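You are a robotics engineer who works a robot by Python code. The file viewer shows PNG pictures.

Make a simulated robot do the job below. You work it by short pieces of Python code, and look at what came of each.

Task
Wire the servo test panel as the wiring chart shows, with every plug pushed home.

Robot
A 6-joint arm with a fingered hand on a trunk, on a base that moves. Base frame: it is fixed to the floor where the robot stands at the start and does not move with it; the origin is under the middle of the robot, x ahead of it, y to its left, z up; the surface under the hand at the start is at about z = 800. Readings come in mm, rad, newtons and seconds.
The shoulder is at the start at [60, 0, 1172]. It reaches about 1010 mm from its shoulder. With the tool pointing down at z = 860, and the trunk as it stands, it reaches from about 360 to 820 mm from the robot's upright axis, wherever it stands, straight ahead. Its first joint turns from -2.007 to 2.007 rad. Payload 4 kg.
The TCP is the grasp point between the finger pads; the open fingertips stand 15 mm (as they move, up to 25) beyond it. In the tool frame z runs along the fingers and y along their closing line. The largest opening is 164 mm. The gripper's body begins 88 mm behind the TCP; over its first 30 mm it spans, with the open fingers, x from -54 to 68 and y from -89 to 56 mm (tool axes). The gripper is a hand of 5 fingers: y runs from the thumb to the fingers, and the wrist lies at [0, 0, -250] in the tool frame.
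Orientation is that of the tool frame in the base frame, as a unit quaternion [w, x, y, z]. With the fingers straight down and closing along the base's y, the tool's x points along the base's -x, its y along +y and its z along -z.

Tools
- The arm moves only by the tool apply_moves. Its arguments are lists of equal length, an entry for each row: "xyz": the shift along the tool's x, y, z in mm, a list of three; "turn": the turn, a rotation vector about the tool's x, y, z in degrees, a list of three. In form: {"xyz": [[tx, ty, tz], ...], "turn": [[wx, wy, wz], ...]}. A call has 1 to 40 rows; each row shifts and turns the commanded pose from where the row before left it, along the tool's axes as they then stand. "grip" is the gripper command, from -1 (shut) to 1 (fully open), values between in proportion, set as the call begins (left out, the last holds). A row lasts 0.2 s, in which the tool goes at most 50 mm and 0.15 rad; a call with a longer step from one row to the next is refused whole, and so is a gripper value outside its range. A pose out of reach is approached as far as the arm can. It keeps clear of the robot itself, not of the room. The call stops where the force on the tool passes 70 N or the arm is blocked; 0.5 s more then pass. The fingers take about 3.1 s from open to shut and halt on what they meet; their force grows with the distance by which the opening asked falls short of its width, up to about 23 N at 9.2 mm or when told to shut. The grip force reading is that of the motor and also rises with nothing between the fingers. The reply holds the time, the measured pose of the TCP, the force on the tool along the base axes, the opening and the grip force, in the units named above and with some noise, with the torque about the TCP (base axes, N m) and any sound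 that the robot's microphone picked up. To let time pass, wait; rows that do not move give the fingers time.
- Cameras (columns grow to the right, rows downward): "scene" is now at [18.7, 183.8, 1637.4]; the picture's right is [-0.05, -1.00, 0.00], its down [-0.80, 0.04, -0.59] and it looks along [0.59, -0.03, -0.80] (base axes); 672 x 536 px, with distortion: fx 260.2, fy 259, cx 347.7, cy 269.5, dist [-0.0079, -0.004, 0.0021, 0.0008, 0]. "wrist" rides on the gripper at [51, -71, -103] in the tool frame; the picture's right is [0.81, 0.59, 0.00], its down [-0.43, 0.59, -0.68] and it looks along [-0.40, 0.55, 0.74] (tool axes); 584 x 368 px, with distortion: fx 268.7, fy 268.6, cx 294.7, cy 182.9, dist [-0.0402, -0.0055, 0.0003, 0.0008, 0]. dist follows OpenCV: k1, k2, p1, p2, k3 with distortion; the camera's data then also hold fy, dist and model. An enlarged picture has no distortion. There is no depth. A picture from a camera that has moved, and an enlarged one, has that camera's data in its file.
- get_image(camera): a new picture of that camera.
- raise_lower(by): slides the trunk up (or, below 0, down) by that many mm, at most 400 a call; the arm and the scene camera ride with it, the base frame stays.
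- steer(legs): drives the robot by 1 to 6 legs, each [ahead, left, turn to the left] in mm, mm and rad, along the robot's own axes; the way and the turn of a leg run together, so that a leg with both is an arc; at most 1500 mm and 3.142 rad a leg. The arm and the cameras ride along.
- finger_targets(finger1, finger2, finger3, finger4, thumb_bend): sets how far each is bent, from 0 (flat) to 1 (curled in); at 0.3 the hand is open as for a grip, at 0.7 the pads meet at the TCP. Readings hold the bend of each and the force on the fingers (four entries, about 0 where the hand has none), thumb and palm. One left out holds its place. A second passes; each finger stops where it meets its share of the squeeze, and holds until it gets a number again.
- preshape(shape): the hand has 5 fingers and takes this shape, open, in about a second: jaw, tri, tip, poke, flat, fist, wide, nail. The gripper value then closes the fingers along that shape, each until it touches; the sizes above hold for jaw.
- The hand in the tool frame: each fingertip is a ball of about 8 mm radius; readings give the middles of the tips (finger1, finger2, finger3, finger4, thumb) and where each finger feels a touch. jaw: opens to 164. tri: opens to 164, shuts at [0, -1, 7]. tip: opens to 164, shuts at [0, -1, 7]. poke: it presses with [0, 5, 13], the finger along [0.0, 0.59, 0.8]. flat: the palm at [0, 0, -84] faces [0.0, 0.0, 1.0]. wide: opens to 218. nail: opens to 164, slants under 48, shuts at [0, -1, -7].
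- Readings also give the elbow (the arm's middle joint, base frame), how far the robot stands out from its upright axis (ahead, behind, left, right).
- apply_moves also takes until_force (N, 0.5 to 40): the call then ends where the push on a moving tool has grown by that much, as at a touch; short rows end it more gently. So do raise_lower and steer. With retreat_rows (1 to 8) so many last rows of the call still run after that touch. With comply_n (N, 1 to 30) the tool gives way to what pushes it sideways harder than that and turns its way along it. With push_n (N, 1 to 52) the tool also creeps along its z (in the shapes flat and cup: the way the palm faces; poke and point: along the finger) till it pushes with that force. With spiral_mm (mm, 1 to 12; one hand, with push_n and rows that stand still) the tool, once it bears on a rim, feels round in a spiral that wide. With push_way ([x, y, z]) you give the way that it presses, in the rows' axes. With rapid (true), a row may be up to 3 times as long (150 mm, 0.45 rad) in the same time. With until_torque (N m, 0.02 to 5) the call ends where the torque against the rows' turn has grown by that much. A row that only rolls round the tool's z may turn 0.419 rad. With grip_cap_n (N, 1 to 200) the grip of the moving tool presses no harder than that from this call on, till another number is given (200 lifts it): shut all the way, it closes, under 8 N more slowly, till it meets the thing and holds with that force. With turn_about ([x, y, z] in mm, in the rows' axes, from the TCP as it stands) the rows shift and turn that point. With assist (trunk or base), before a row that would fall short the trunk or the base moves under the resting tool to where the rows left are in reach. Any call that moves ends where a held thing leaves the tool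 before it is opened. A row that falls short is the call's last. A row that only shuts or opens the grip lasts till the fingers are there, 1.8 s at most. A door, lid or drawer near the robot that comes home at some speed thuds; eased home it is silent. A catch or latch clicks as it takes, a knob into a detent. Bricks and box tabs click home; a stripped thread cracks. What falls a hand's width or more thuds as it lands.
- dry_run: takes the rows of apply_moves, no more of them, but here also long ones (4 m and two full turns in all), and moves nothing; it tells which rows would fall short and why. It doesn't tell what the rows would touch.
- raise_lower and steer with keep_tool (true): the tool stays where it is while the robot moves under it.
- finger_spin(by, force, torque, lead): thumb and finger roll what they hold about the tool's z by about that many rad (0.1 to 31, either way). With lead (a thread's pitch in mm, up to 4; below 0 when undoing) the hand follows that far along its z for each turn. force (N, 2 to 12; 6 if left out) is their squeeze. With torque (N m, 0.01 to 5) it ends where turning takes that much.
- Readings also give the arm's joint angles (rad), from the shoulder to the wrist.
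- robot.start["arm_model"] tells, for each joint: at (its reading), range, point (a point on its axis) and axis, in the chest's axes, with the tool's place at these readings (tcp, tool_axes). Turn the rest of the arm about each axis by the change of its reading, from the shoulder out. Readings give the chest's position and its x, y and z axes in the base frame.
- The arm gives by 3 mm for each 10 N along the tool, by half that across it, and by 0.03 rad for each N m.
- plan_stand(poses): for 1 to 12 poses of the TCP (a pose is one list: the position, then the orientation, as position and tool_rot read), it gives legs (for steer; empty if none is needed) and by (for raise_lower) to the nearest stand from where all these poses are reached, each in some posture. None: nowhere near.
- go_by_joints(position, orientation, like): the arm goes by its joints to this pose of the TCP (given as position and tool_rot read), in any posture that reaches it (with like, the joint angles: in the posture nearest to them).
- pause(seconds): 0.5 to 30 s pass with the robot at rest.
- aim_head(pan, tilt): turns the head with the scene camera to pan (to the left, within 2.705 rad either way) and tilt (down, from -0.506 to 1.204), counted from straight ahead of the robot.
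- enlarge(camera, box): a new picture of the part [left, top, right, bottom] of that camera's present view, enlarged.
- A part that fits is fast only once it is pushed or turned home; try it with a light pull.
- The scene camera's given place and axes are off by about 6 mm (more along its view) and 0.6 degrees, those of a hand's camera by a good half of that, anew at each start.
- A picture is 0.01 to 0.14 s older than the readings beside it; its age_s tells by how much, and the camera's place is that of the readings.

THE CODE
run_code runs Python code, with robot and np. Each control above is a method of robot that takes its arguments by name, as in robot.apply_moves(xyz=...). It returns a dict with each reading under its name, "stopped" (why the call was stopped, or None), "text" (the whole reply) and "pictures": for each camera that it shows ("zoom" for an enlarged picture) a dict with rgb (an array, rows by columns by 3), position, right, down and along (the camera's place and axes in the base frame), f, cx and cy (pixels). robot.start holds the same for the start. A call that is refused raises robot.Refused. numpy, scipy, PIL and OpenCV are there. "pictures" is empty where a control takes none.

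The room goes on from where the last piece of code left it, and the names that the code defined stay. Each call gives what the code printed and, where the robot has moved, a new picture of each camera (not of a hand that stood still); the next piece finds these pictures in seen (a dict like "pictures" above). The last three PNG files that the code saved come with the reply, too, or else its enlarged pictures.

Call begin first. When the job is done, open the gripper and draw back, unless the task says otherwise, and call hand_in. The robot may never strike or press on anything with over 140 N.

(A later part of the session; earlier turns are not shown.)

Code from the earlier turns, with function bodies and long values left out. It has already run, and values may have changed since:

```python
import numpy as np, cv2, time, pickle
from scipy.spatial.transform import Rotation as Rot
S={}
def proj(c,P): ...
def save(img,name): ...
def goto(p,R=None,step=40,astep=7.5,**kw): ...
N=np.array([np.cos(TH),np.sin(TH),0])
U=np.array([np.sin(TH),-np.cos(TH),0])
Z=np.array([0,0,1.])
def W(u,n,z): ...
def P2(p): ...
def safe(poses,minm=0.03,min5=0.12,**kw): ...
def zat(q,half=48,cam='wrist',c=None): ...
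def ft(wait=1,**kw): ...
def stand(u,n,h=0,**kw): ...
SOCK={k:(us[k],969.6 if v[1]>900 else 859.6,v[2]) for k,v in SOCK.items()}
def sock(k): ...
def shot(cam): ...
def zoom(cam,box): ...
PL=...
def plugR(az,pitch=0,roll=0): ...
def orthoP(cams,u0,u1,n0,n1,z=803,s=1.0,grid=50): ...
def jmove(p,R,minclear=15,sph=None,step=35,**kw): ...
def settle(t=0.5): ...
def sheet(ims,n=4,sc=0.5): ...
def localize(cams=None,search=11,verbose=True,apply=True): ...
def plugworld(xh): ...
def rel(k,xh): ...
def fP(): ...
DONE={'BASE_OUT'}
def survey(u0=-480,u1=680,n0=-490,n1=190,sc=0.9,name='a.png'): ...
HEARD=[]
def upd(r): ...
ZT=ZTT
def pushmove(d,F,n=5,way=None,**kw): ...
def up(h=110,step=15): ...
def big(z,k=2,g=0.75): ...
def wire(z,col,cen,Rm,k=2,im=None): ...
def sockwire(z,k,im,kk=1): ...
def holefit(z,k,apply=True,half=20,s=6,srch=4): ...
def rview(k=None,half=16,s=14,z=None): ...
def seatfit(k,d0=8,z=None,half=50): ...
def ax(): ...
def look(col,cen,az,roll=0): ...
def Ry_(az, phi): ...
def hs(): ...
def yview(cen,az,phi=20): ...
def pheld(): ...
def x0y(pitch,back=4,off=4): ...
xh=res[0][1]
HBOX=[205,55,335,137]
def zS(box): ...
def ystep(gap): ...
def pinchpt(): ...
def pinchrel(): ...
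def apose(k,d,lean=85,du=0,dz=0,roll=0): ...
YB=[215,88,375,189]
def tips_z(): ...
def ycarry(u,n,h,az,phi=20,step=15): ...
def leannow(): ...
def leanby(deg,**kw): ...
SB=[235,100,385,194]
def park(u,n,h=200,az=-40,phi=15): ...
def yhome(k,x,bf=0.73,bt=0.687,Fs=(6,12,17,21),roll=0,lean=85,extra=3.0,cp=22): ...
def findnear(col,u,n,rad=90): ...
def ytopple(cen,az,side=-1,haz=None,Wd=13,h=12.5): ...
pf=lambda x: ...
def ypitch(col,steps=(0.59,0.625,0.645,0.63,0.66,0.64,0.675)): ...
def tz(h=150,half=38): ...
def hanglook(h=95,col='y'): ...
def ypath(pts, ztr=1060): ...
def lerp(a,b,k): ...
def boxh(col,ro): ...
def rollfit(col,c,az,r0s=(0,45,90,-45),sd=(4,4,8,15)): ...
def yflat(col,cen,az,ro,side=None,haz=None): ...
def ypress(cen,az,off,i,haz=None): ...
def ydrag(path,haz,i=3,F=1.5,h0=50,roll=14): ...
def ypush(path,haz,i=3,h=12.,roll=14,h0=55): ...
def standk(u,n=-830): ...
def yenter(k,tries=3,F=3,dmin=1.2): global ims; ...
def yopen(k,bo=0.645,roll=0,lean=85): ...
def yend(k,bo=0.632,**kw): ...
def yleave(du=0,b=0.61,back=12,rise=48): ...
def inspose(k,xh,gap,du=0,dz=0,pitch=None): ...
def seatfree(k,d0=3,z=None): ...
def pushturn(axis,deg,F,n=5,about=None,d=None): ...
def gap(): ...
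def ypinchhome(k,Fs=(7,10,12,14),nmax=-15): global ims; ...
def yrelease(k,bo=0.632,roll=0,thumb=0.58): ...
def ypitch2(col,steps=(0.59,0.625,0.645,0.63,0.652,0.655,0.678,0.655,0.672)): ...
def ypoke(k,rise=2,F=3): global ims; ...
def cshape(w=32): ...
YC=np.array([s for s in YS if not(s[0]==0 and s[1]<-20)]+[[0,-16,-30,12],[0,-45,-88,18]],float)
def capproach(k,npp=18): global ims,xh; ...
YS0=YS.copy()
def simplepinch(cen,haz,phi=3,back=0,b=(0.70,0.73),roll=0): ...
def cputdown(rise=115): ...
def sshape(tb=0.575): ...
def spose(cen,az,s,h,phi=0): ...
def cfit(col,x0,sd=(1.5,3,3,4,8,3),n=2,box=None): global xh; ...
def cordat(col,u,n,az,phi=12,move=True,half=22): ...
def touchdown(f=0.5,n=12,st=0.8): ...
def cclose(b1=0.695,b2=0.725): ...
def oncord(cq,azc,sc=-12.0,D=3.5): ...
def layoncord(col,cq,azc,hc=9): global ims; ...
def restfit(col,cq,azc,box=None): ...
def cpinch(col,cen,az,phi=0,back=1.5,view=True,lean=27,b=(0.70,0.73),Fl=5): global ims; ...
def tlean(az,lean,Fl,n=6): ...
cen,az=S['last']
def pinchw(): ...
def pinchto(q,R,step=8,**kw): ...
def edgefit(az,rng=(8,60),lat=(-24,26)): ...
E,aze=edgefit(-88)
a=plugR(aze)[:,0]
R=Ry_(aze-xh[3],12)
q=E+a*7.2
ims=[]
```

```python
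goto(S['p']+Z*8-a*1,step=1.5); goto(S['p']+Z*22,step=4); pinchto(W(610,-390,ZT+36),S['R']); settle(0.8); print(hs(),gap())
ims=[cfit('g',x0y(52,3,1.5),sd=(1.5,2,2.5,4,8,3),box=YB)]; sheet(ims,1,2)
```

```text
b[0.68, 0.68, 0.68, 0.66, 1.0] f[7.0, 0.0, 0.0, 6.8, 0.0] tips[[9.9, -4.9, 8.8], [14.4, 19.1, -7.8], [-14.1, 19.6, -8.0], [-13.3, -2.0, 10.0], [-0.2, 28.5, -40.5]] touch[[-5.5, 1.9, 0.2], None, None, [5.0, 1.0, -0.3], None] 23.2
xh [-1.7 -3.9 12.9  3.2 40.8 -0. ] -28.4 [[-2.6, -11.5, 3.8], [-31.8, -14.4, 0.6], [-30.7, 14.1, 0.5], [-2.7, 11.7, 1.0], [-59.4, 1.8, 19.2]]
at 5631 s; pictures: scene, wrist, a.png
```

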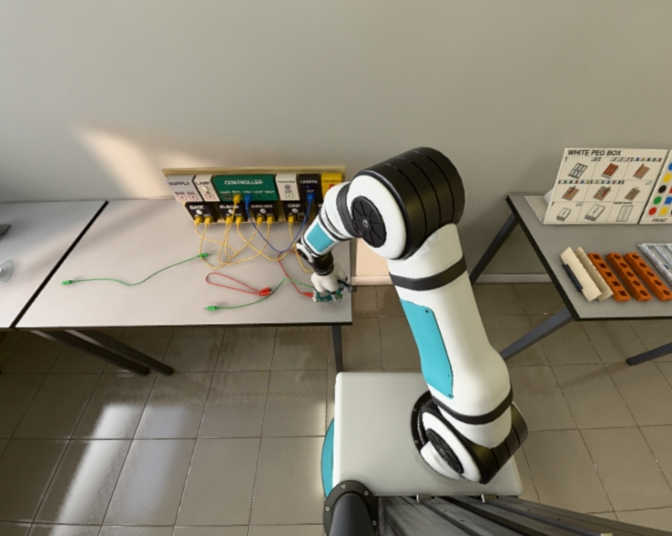

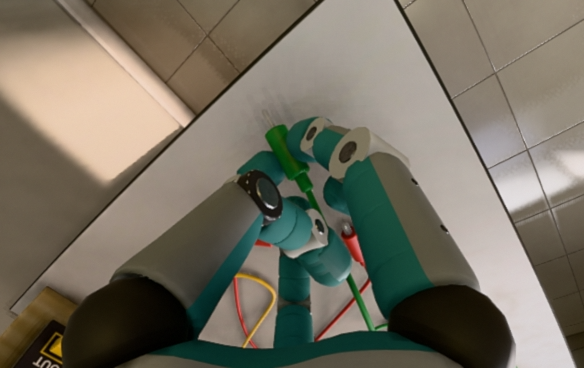

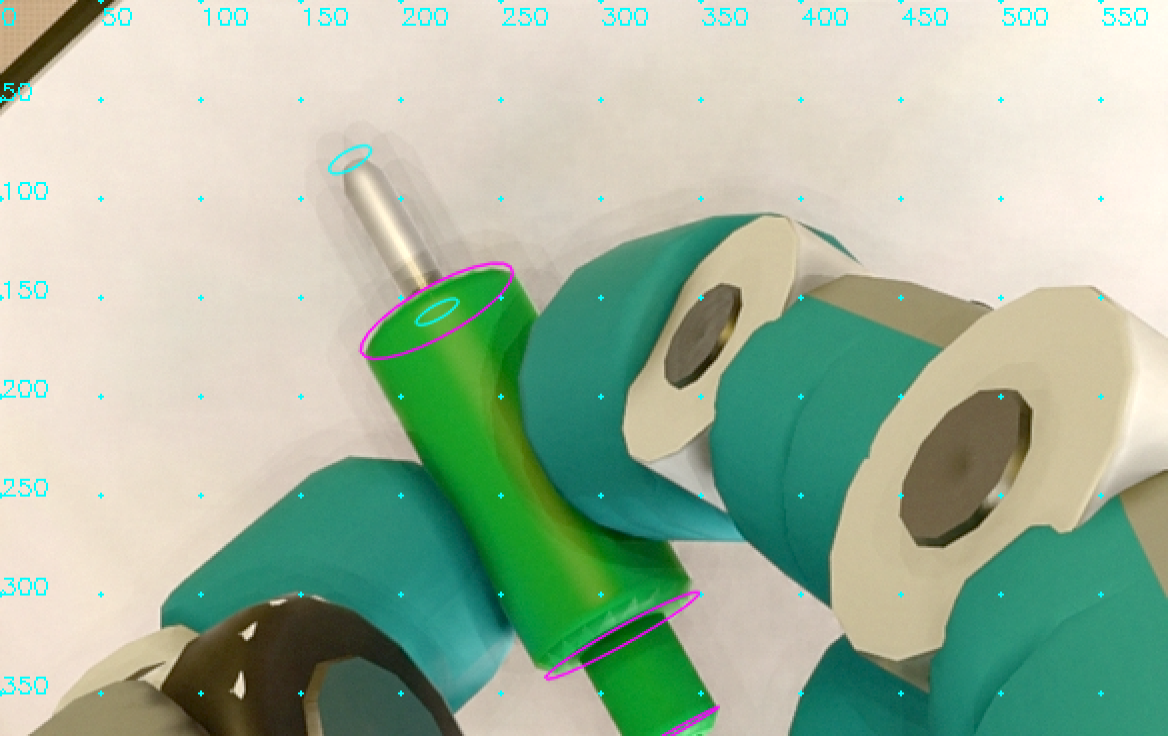

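```python
K='SW'; S['np']=0; S['roll']=0
ycarry(605,-350,80,-65,35,step=12); print(gap())
ycarry(600,-260,150,-25,36,step=12); print(gap())
ycarry(592,-170,180,-5,42,step=12); print(gap())
ims=[cfit('g',xh,sd=(1,1.5,1.5,3,4,3),box=YB,n=1)]
localize(); c=shot('wrist'); z=zat(W(591.5,-45,990),70); im=big(z,1)
for d in (0,10,20):
    a_=np.linspace(0,2*np.pi,30); cv2.polylines(im,[np.round(proj(z,[W(591.5+13*np.cos(t),-35-d,969.6+36+13*np.sin(t)) for t in a_])).astype(np.int32)],True,(0,0,255),1)
ims.append(im); sheet(ims,2,1)
```

```text
carry [ 604. -350.  879.] [-0.3 -0.1 -0. ] [7.0, 0.0, 0.0, 6.9, 0.0, 0.0] [-0.771, 0.656, 0.0, 1.84, -0.712, 0.997, -0.754]
23.2
carry [ 599. -259.  951.] [-0.   0.2  0.2] [6.9, 0.1, 0.1, 7.0, 0.0, 0.0] [-0.651, 0.459, 0.0, 1.95, -1.005, 0.653, -1.278]
23.2
carry [ 593. -170.  980.] [ 0.1  0.1 -0.1] [6.8, 0.0, 0.1, 6.8, 0.1, 0.1] [-0.522, 0.49, 0.0, 1.855, -1.213, 0.401, -1.503]
23.2
xh [-1.4 -4.  12.6  3.5 41.2  0. ] -29.6 [[-2.5, -11.2, 3.4], [-31.7, -13.9, 0.1], [-30.5, 14.6, -0.1], [-2.5, 12.0, 0.6], [-59.4, 2.4, 18.5]]
no frames
at 5642 s; pictures: scene, wrist, a.png
```

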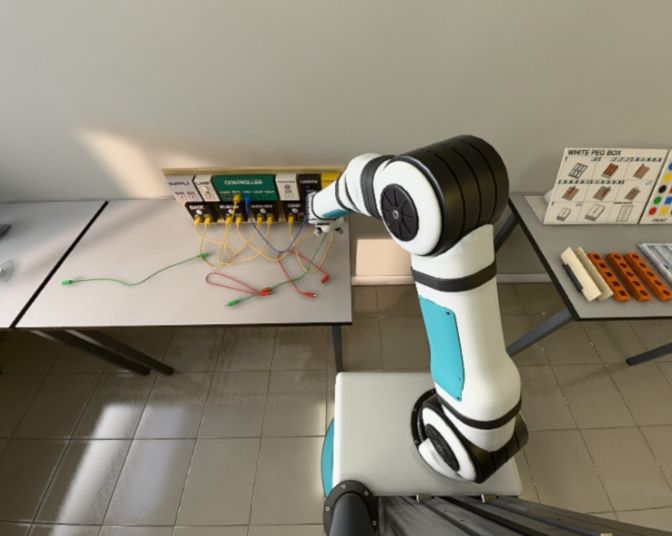

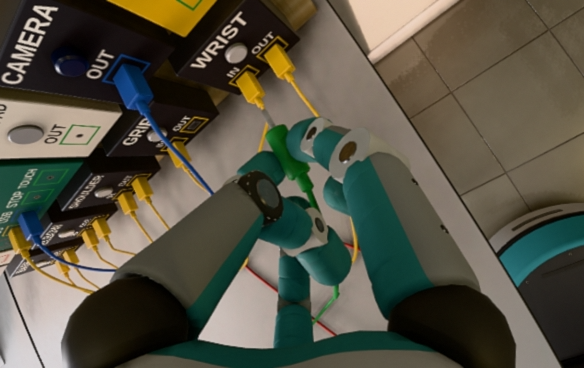

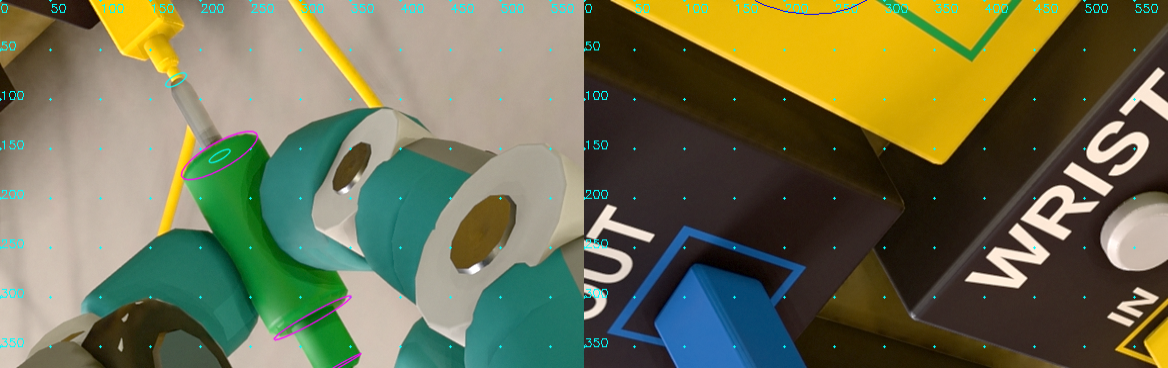

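```python
S['holding']=True; p,R=inspose(K,xh,40); jmove(p,R,sph=YC,step=8,minclear=2); settle(0.8); print(gap(),pheld())
localize(); ims=[cfit('g',xh,sd=(.7,1,1,2,3,3),box=YB,n=1)]
z=zat(W(591.5,-45,990),70); im=big(z,1)
for d in (0,10,20):
    a_=np.linspace(0,2*np.pi,30); cv2.polylines(im,[np.round(proj(z,[W(591.5+13*np.cos(t),-35-d,969.6+36+13*np.sin(t)) for t in a_])).astype(np.int32)],True,(0,0,255),1)
ims.append(im); sheet(ims,2,1); print(P2(S['p']),leannow())
```

```text
23.2 True
loc ['SW'] du,dn,dz,dth [ 2.98  -1.488 -0.008  0.   ] sd [0.38 0.6  0.7 ] res 0.0
xh [-1.4 -3.9 12.4  3.5 40.8 -0. ] -37.6 [[-2.3, -11.2, 3.4], [-31.5, -13.9, 0.3], [-30.3, 14.6, 0.1], [-2.3, 12.1, 0.6], [-59.0, 2.4, 18.9]]
[ 587.164 -112.567  975.8  ] 41.46512187800236
at 5645 s; pictures: scene, wrist, a.png
```

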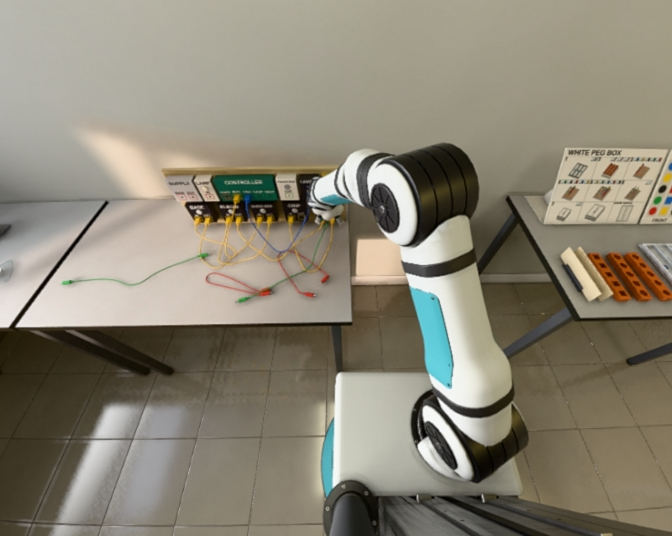

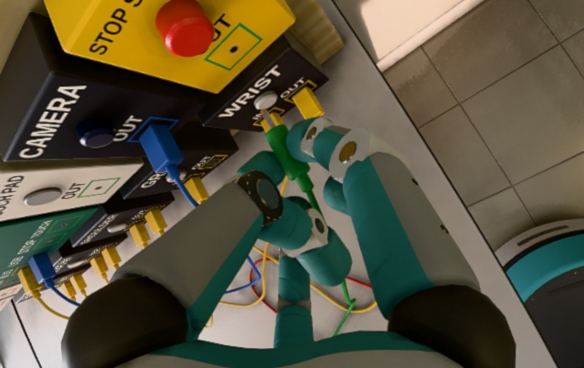

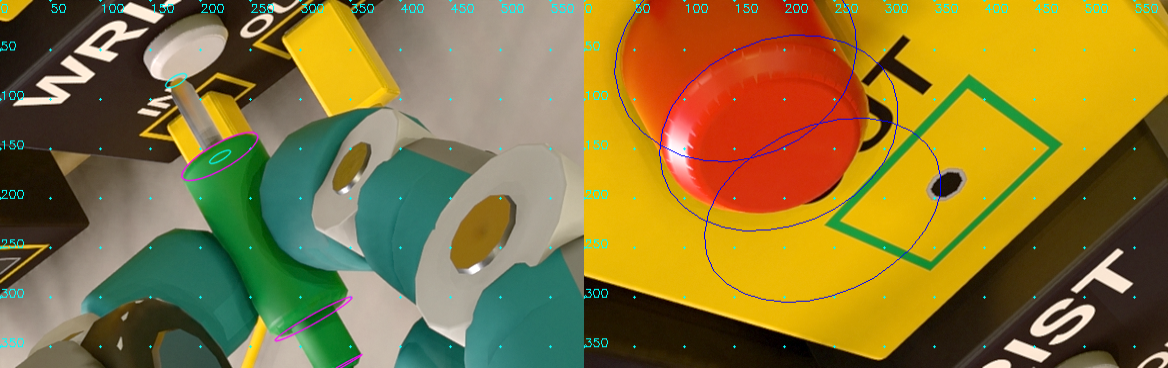

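```python
def cviews(half=10):
    z=zS(HBOX); im=wire(z,SOCK[K][2],*plugworld(xh),k=1); return [sockwire(z,K,im,1),cv2.resize(rview(z=z,half=half,s=22),(368,368))]
def pad(ims): return [np.pad(i,((0,368-i.shape[0]),(0,584-i.shape[1]),(0,0))) if i.shape[:2]!=(368,584) and i.shape[0]<=368 and i.shape[1]<=584 else i for i in ims]
p,R=inspose(K,xh,14); safe([(p,R)],step=5); settle(0.8); localize(); holefit(zS(HBOX),K)
p,R=inspose(K,xh,5); safe([(p,R)],step=3); settle(0.6)
ims=[cfit('g',xh,sd=(.5,.7,.7,1.5,2,3),box=YB,n=1)]
ystep(2.5); holefit(zS(HBOX),K); print(rel(K,xh),gap()); ims+=cviews(); sheet(pad(ims),2,1)
```

```text
loc ['SW'] du,dn,dz,dth [-2.003  0.475  0.003  0.   ] sd [0.43 0.48 0.7 ] res 0.0
hole apparent -0.7,-3.7 score 91,92 -> du 0.8 dn -1.9 dz -0.2
xh [-1.4 -4.1 12.3  2.8 39.2  0. ] -33.0 [[-2.1, -11.2, 3.2], [-31.4, -14.2, 0.9], [-30.5, 14.3, 0.7], [-2.4, 12.1, 0.5], [-58.6, 1.7, 20.3]]
hole apparent 1.1,1.6 score 87,51 -> du 0.5 dn 0.7 dz 0.1
was [ 0.46  1.24 -6.41] now [-1.42  0.93 -0.74] [ 0.2  0.  -0.2]
hole apparent 1.0,4.0 score 63,24 -> du -0.5 dn 1.5 dz 0.1
[-0.89  0.93 -2.28] 23.2
at 5651 s; pictures: scene, wrist, a.png
```

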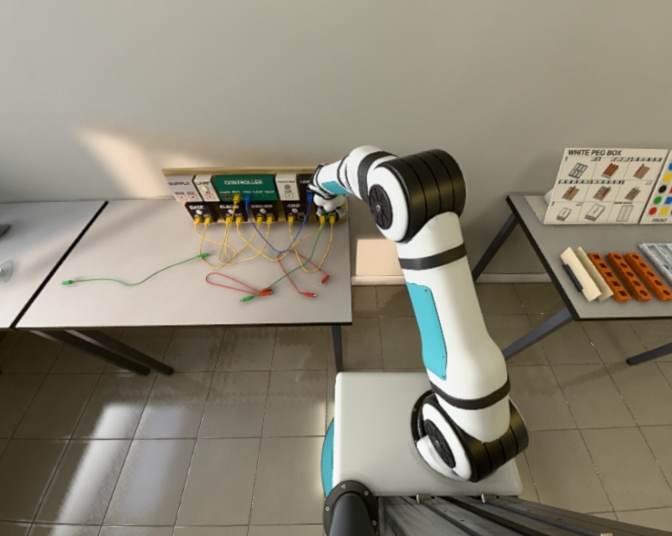

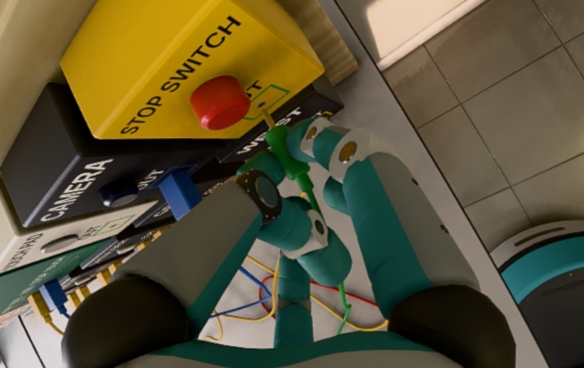

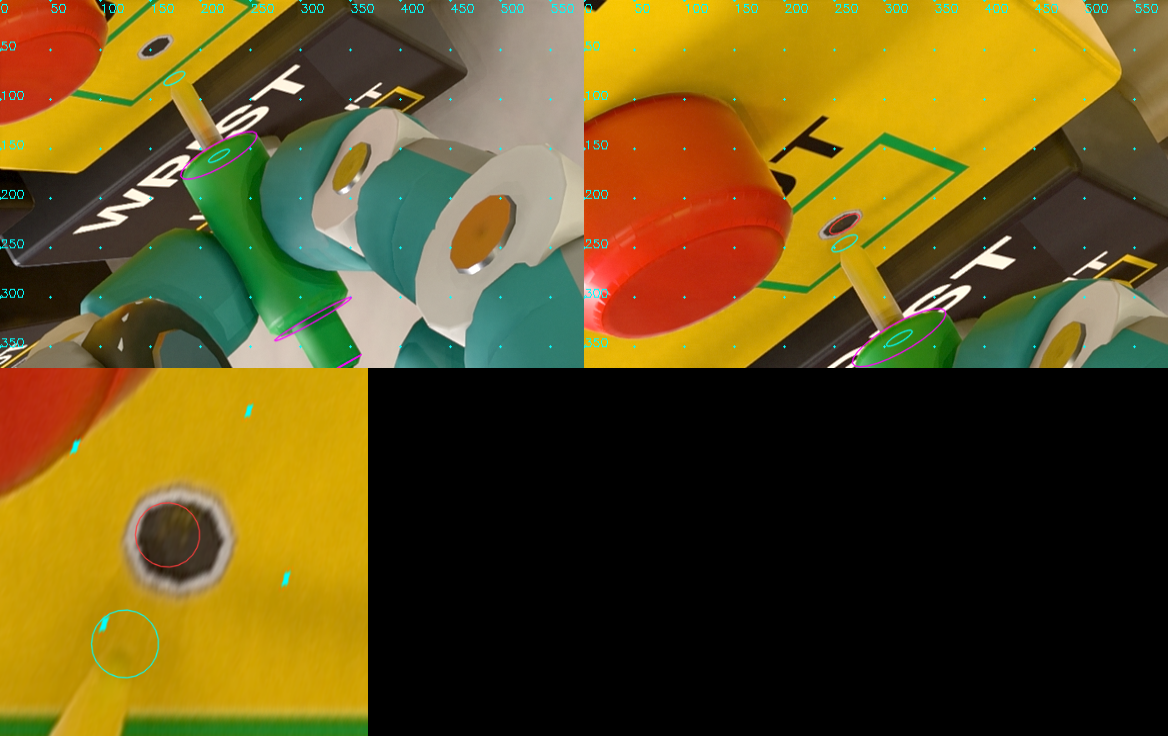

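```python
def cpoke(k,d=0,adv=7.5,f=1.2):
    global ims
    if np.linalg.norm(d)>0: goto(S['p']+d); settle(0.5)
    r=goto(S['p']+N*adv,step=0.7,until_force=f); settle(0.5); holefit(zS(HBOX),k)
    print('poke',bool(r['stopped']),rel(k,xh),fP(),S['r']['finger forces'],gap()); ims+=cviews()
ims=[]; cpoke(K,U*0.7); sheet(pad(ims),2,1)
```

```text
hole apparent -1.5,-4.0 score 54,30 -> du 0.1 dn -1.6 dz -0.1
poke True [-0.39 -0.77 -0.17] [-0.   0.2 -0.5] [7.0, 0.0, 0.1, 7.1, 0.0, 0.1] 24.3
at 5654 s; pictures: scene, wrist, a.png
```

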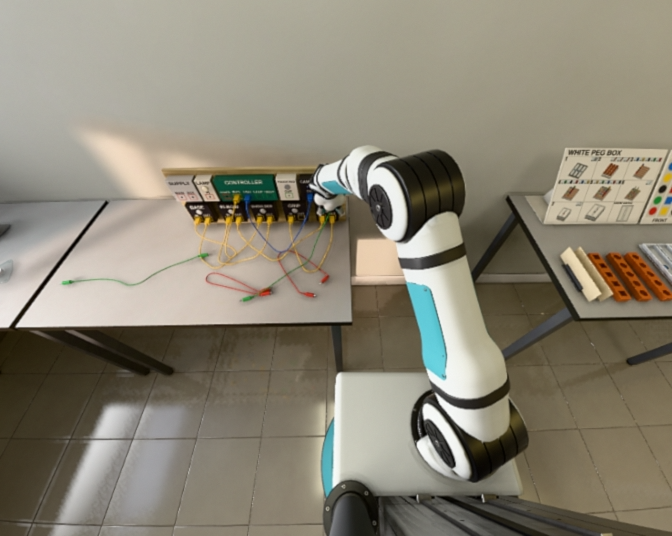

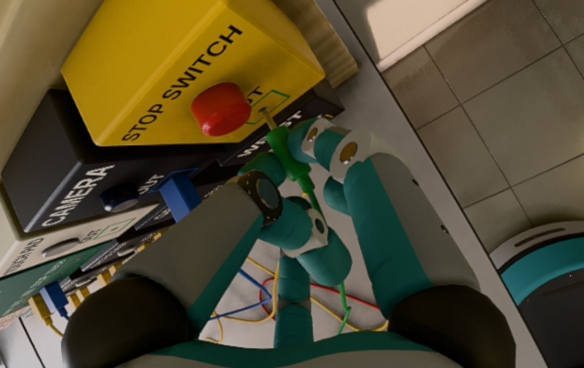

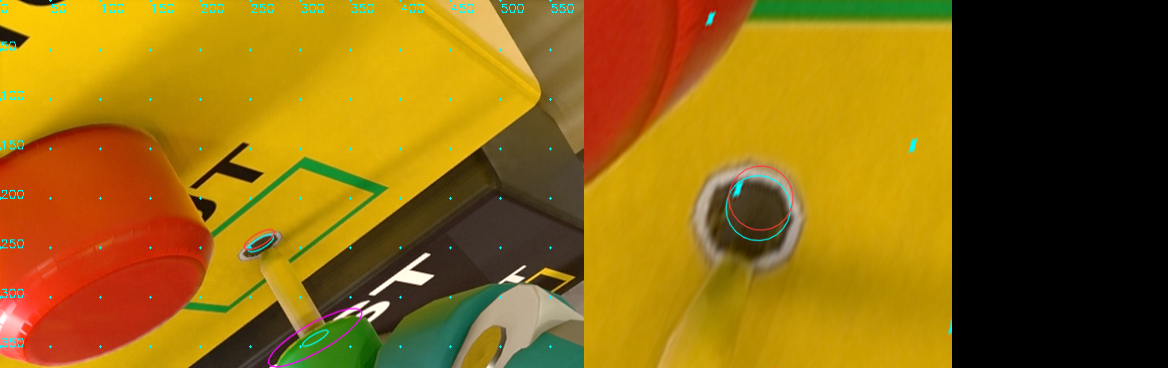

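```python
ims=[]; goto(S['p']-N*1.8); settle(0.5); cpoke(K,U*0.5+Z*2.4,adv=9); sheet(pad(ims),2,1)
```

```text
hole apparent 0.7,1.6 score 55,11 -> du 0.1 dn 0.6 dz 0.0
poke True [0.84 1.88 3.24] [-0.2 -0.2 -0.9] [7.1, 0.1, 0.1, 7.1, 0.1, 0.0] 24.3
at 5659 s; pictures: scene, wrist, a.png
```

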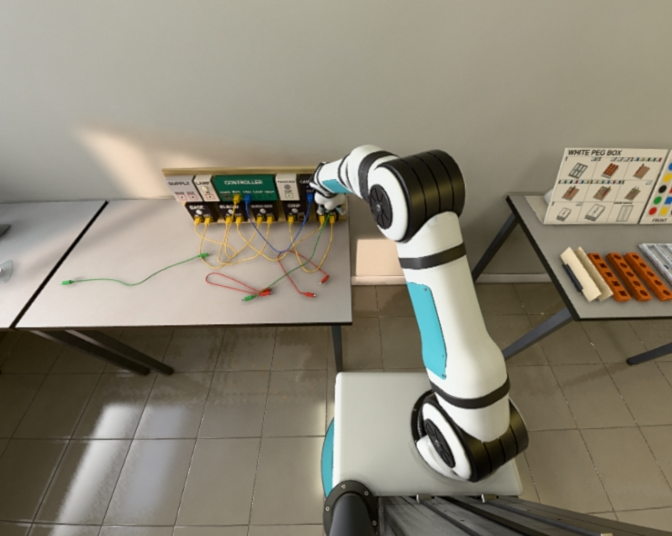

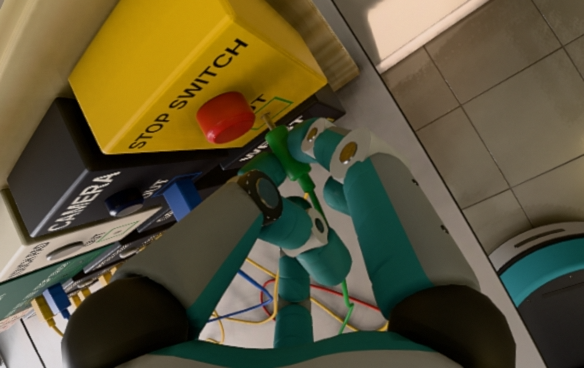

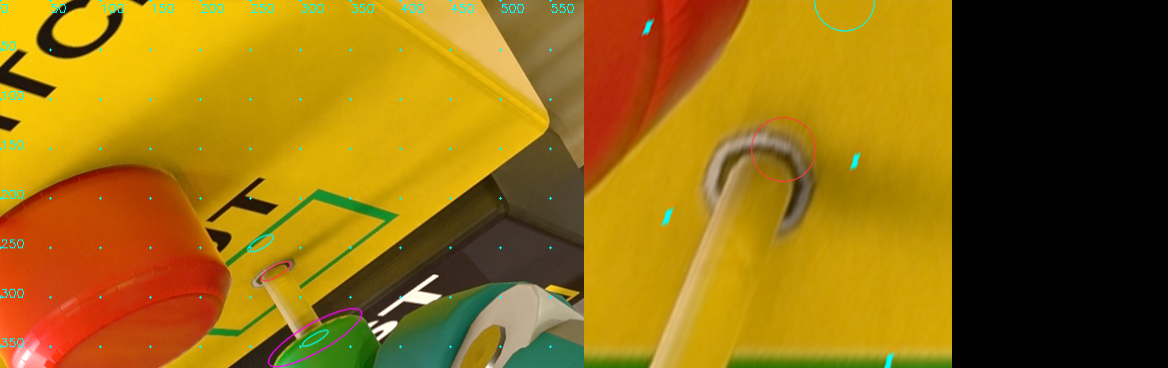

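```python
def chome(k,Fs=(3,5,7,10,12,14),nmax=-14.5,rows=6):
    global ims
    n0=len(HEARD); g0=gap(); ok=False
    for F in Fs:
        e=fP()[:2]; dd=np.where(np.abs(e)>0.8,np.clip(e*0.45,-1.0,1.0),0)
        pushmove(U*dd[0]+Z*dd[1],F,rows); settle(0.5); print(F,pinchrel(),fP(),S['r']['finger forces'],gap())
        ok='snap' in str(HEARD[n0:]) or 'click' in str(HEARD[n0:])
        if ok or not pheld() or pinchrel()[1]>nmax or gap()<g0-3.5: break
    ims.append(zoom('wrist',YB)['rgb'])
    if ok:
        e=fP()[:2]; dd=np.where(np.abs(e)>1.2,np.clip(e*0.35,-1.0,1.0),0)
        pushmove(U*dd[0]+Z*dd[1],min(F,10),4); settle(0.5); print('home',pinchrel(),fP()); DONE.add(k); ims.append(zoom('wrist',YB)['rgb'])
    return ok
ims=[]; ok=chome(K,Fs=(3,5,7,9)); print(ok); sheet(ims,2,1)
```

```text
3 [  0.2 -27.6   4.6] [-0.3  0.4 -2.5] [7.1, 0.1, 0.0, 7.2, 0.1, 0.1] 24.3
5 [  0.7 -27.1   3.3] [-0.2  0.4 -3. ] [7.4, 0.0, 0.0, 7.3, 0.0, 0.0] 22.9
7 [  0.7 -23.6   4.7] [ 0.   0.5 -3.4] [7.6, 0.0, 0.1, 7.6, 0.1, 0.1] 22.9
9 [  0.7 -20.9   4.8] [-0.2  0.5 -5.8] [7.9, 0.0, 0.1, 8.3, 0.1, 0.0] 23.5
False
at 5667 s; pictures: scene, wrist, a.png
```

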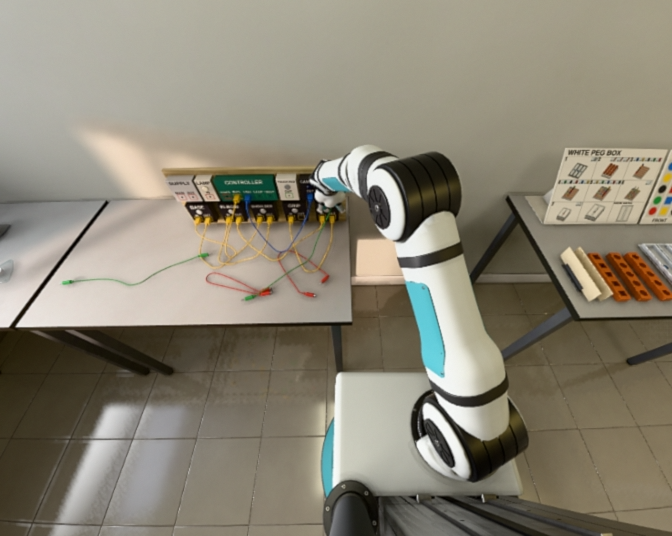

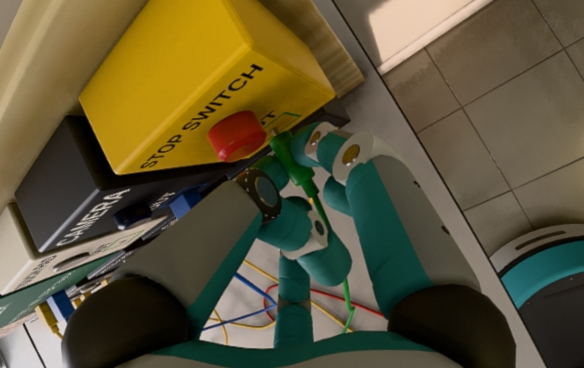

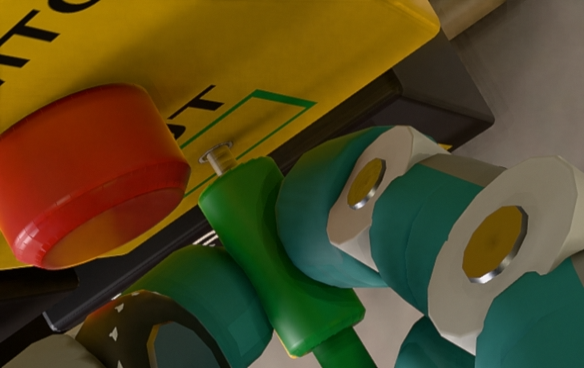

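```python
ims=[]; ok=chome(K,Fs=(9,10,12,13)); print(ok); sheet(ims,2,1)
```

```text
9 [ -0.  -20.9   4. ] [-0.8  1.5 -7.8] [8.1, 0.1, 0.0, 8.8, 0.0, 0.0] 23.0
10 [  0.6 -19.8   2. ] [ 0.1  0.7 -8.6] [8.4, 0.0, 0.0, 8.6, 0.0, 0.0] 21.7
12 [  0.8 -18.4   2.4] [ -0.4   1.5 -10.1] [8.5, 0.0, 0.1, 9.1, 0.0, 0.0] 22.1
13 [  0.8 -16.3   3.7] [-1.1  1.  -9.9] [8.5, 0.0, 0.0, 9.0, 0.0, 0.1] 22.1
False
at 5675 s; pictures: scene, wrist, a.png
```

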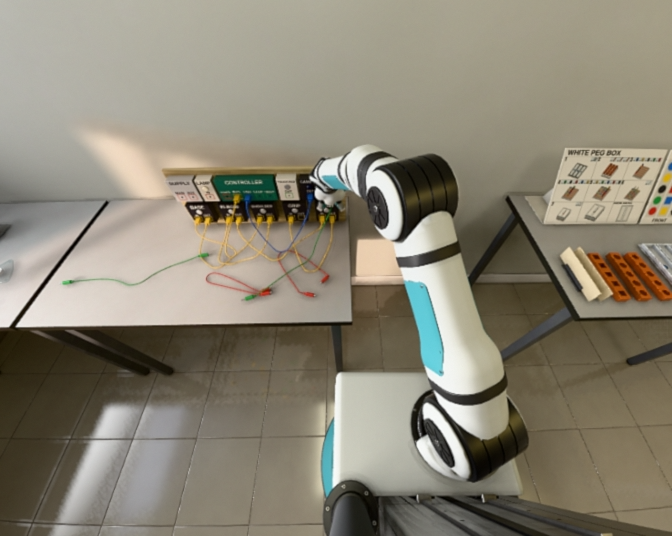

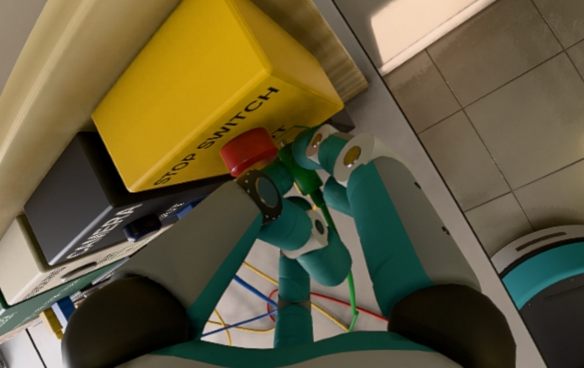

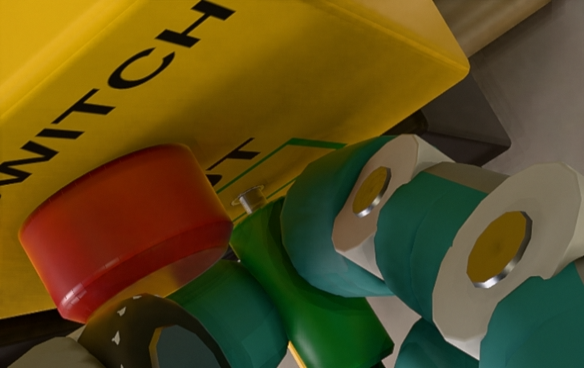

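```python
def cregrip(k,bo=0.615,lean=85,roll=0):
    global ims
    col=SOCK[k][2]; tip=PL[col]['tip']; S['holding']=False
    if pheld():
        pushmove(Z*0,1,6); settle(0.5)
    ft(finger1=0.64,finger4=0.64,wait=0.6); print('open',S['r']['finger forces'],fP())
    d=max(0,pinchrel()[1]+36); goto(S['p']-N*d+Z*3,step=4,until_force=3); r=goto(S['p']+Z*36-N*14,step=6,until_force=3); settle()
    if r['stopped']: raise Exception('guard')
    for i in range(5):
        ft(finger1=bo,finger2=bo,finger3=bo,finger4=bo,thumb_bend=0.6,wait=0.6)
        if abs(S['r']['bend'][4]-0.6)<0.02 and i>0: break
    p,R=apose(k,tip+30,lean,roll=roll); safe([(p+Z*42-N*8,R)],step=8,until_force=3); settle()
    r=goto(p+Z*15,R,step=4,until_force=2.5); r=goto(p,R,step=3,until_force=2.5); settle(); print(r['stopped'],ax(),fP(),S['r']['finger forces'])
    try: localize()
    except Exception as e: print(e)
    x=seatfit(k,tip*0.7,z=zS(SB)); ims.append(S['ov']); return x
ims=[]; x=cregrip(K); sheet(ims,1,2)
```

```text
open [0.0, 0.0, 0.0, 0.0, 0.1, 0.1] [-0.3  0.2 -0.2]
None [ -0.4 -43.1   0.1] [ 0.2 -0.3 -0.1] [0.0, 0.0, 0.0, 0.0, 0.0, 0.0]
loc ['GRIP_OUT'] du,dn,dz,dth [-0.876 -0.159  0.001  0.   ] sd [0.79 0.65 0.7 ] res 0.0
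hole apparent 1.3,1.7 score 28,17 -> du 0.6 dn 2.0 dz 0.6
seat [10.3 -0.9  4.  -0.  -0.2  0.6] -34.6 of 13.5
at 5693 s; pictures: scene, wrist, a.png
```

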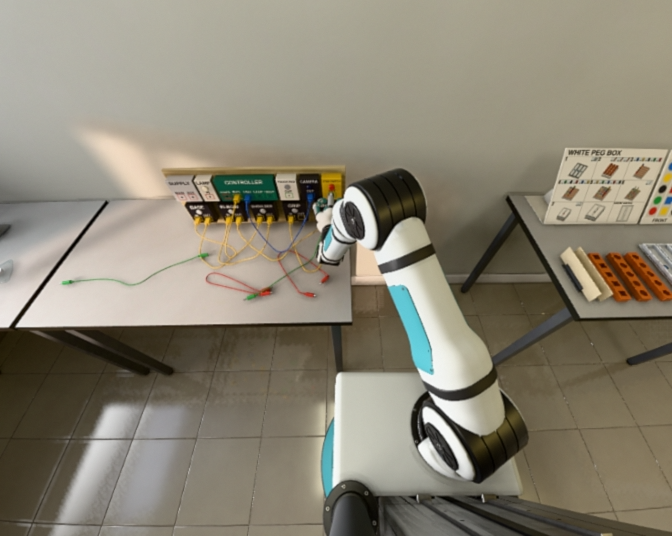

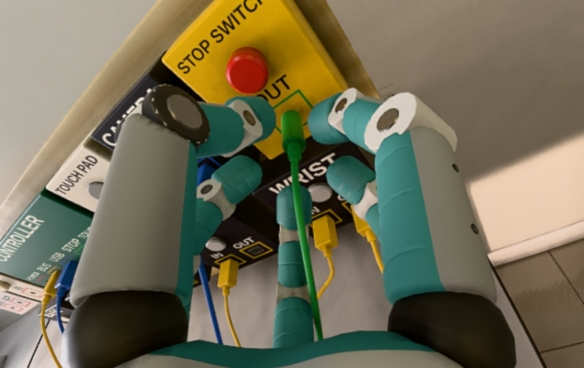

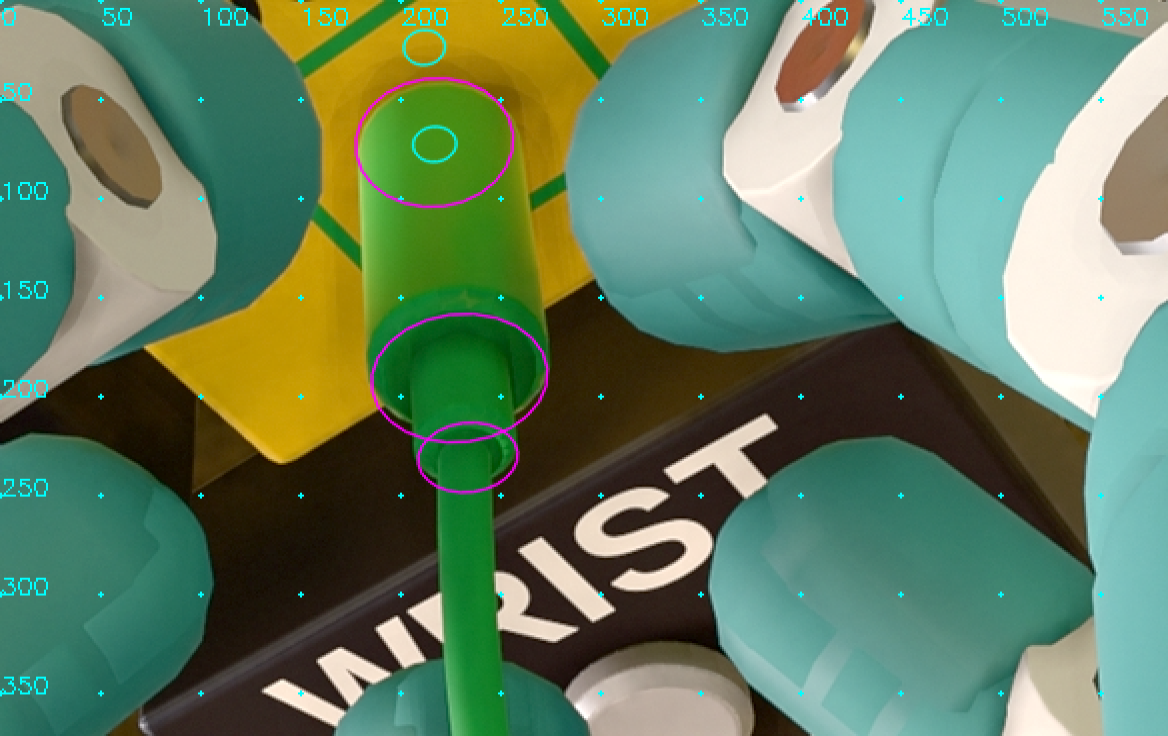

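```python
ims=[]; ok=yhome(K,x,extra=5.0,bt=0.70); print(ok); sheet(ims,2,1)
```

```text
[ -1.1 -36.7  -0.5]
b[0.69, 0.67, 0.68, 0.7, 0.69] f[5.4, 4.5, 3.4, 3.6, 8.8] tips[[10.8, -2.6, 7.3], [7.8, 10.9, 8.1], [-7.0, 10.2, 6.0], [-8.8, -2.0, 5.9], [-0.3, -7.1, 4.5]] touch[[-4.5, 0.5, 1.5], [-2.2, -3.5, 2.8], [4.3, -5.5, 2.8], [5.0, 2.4, 4.0], [0.7, 3.6, 3.9]] [ 0.3  3.  -3.3] [ 44. -10. -47.]
6 [ 0.4  1.2 -4.9] [ 41. -40.   4.] [ -0.8 -38.3   2. ] [4.0, 4.1, 3.3, 4.6, 7.1, 0.0]
HEARD 5701.6 snap
12 [ 0.2  2.2 -8.9] [ 45. -10. -37.] [ -1.1 -34.1   1.8] [4.8, 4.9, 3.9, 4.6, 13.4, 0.0]
home [  1.1   2.5 -13.8] [ -1.2 -33.9   2.2]
True
at 5704 s; pictures: scene, wrist, a.png
```

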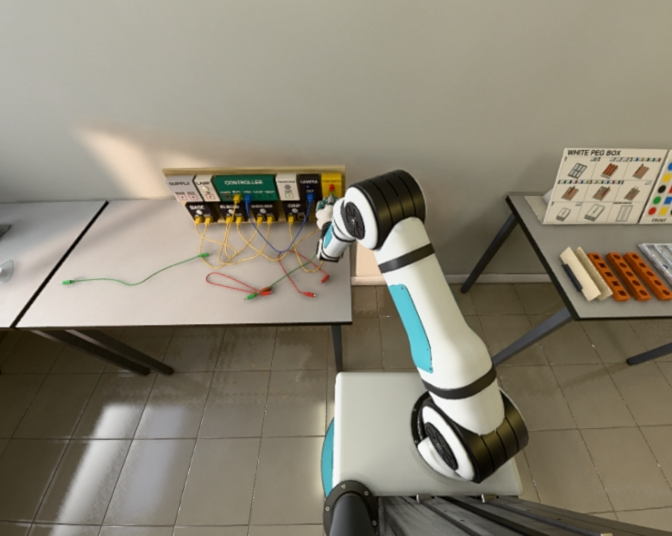

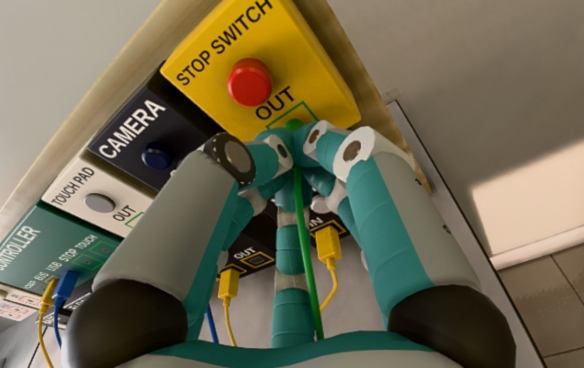

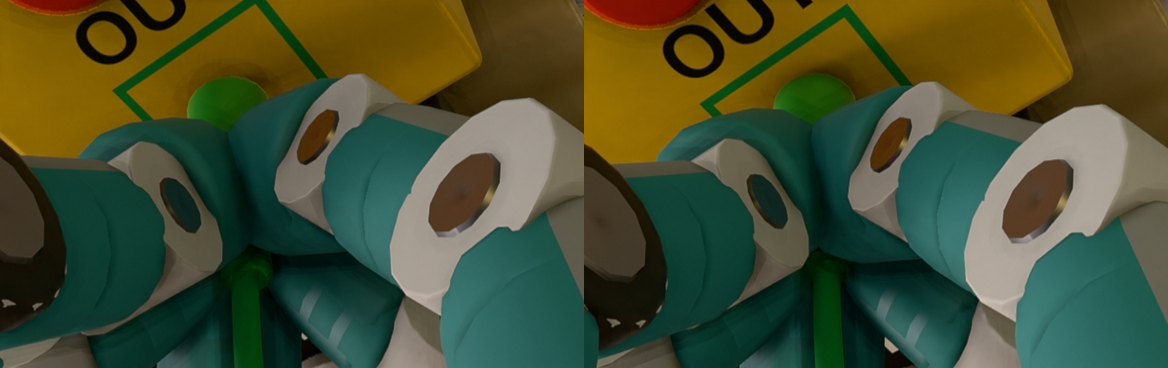

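```python
ims=[]; yopen(K); print(yleave(du=0))
def topview(k,d=95,lean=12,h=40):
    p=W(SOCK[k][0]-25,-35-d,SOCK[k][1]+h); jmove(p,Ry_(0,lean),sph=YS0,step=15,minclear=5); settle(0.8)
    z=zat(sock(k)-N*10,32); return z
z=topview(K,75,22); ims.append(z['rgb'])
park(560,-300,260,az=-40,phi=12); cshape(32)
sheet(ims,2,1); survey(-50,680,-490,0,sc=1.5,name='b.png')
```

```text
open [0.0, 0.0, 0.1, 0.0, 0.0, 0.0] [ 0.1 -0.   0.2]
hole apparent -0.9,-0.2 score 57,58 -> du -0.8 dn -0.2 dz -0.1
seat [14.2 -2.3  4.1  0.  -0.1 -0. ] -33.7 of 13.5
True
b[0.64, 0.68, 0.68, 0.64, 1.0] f[0.0, 0.1, 0.0, 0.0, 0.0] tips[[19.1, -6.6, 5.8], [13.8, 19.1, -8.1], [-14.2, 19.2, -8.5], [-19.1, -6.8, 7.5], [0.7, 27.2, -39.8]] touch[None, None, None, None, None]
at 5737 s; pictures: scene, wrist, a.png, b.png
```

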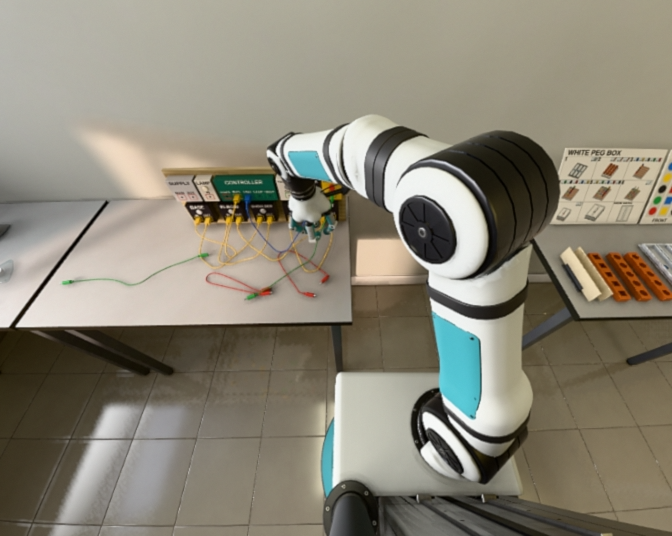

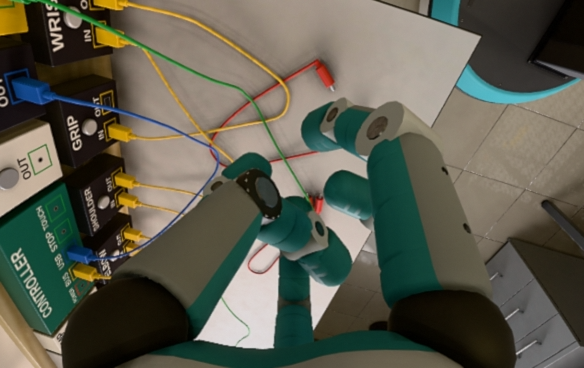

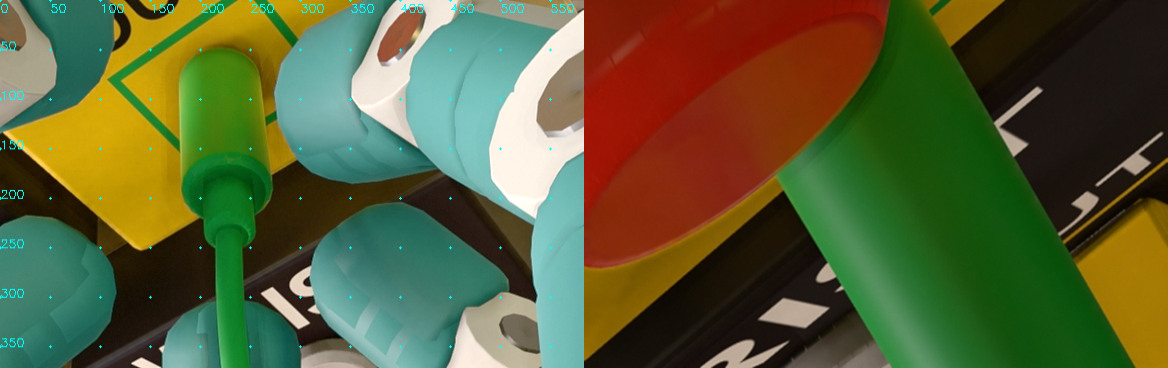

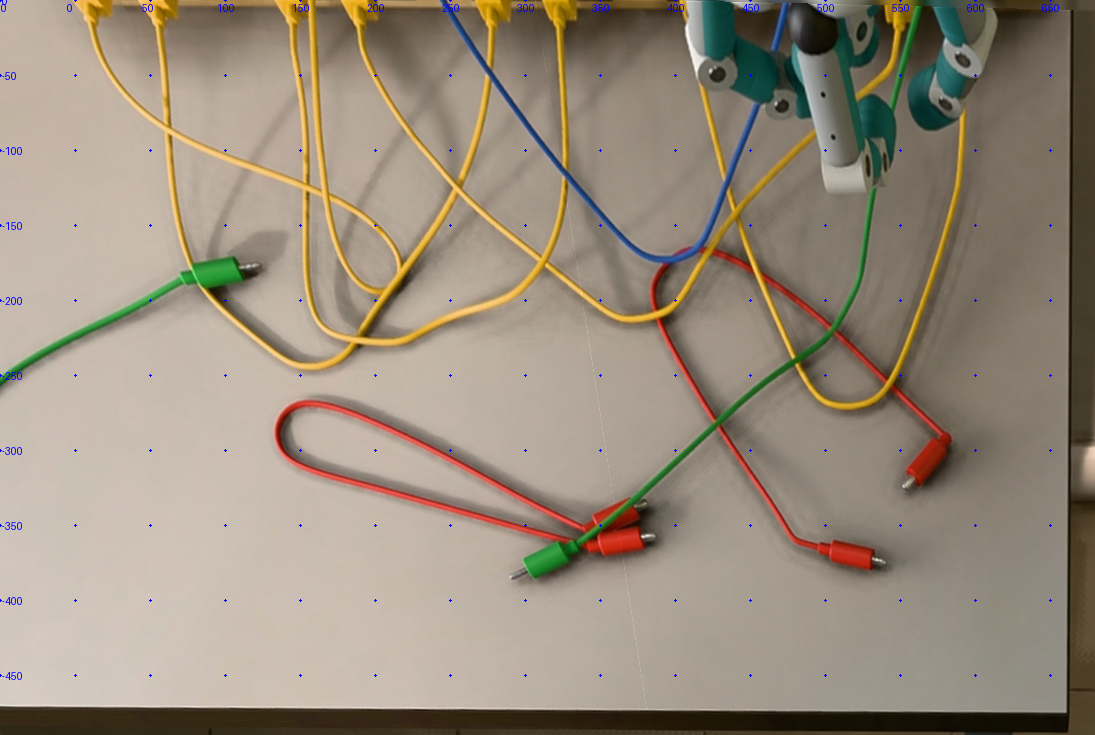

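```python
park(560,-330,230,az=150,phi=10)
stand(330,-850,0)
cen=W(313,-373,ZT+6.4); p,R=yview(cen,125,18); jmove(p,R,sph=YC,minclear=8); settle(0.8); print(S['r']['joint angles'])
z=zat(cen,85); save(orthoP([shot('wrist'),z],240,400,-430,-290,ZT+4,6),'b.png')
cen,az=look('g',cen,118); save(big(z,2),'a.png')
```

```text
[0.133, 0.539, 0.0, 1.922, 0.29, 0.916, 0.623]
table pose [ 310.1 -374.8  112.2] 4.2 [ 309.7 -374.7  112.4    0.2] -46.0
at 5750 s; pictures: scene, wrist, b.png, a.png
```

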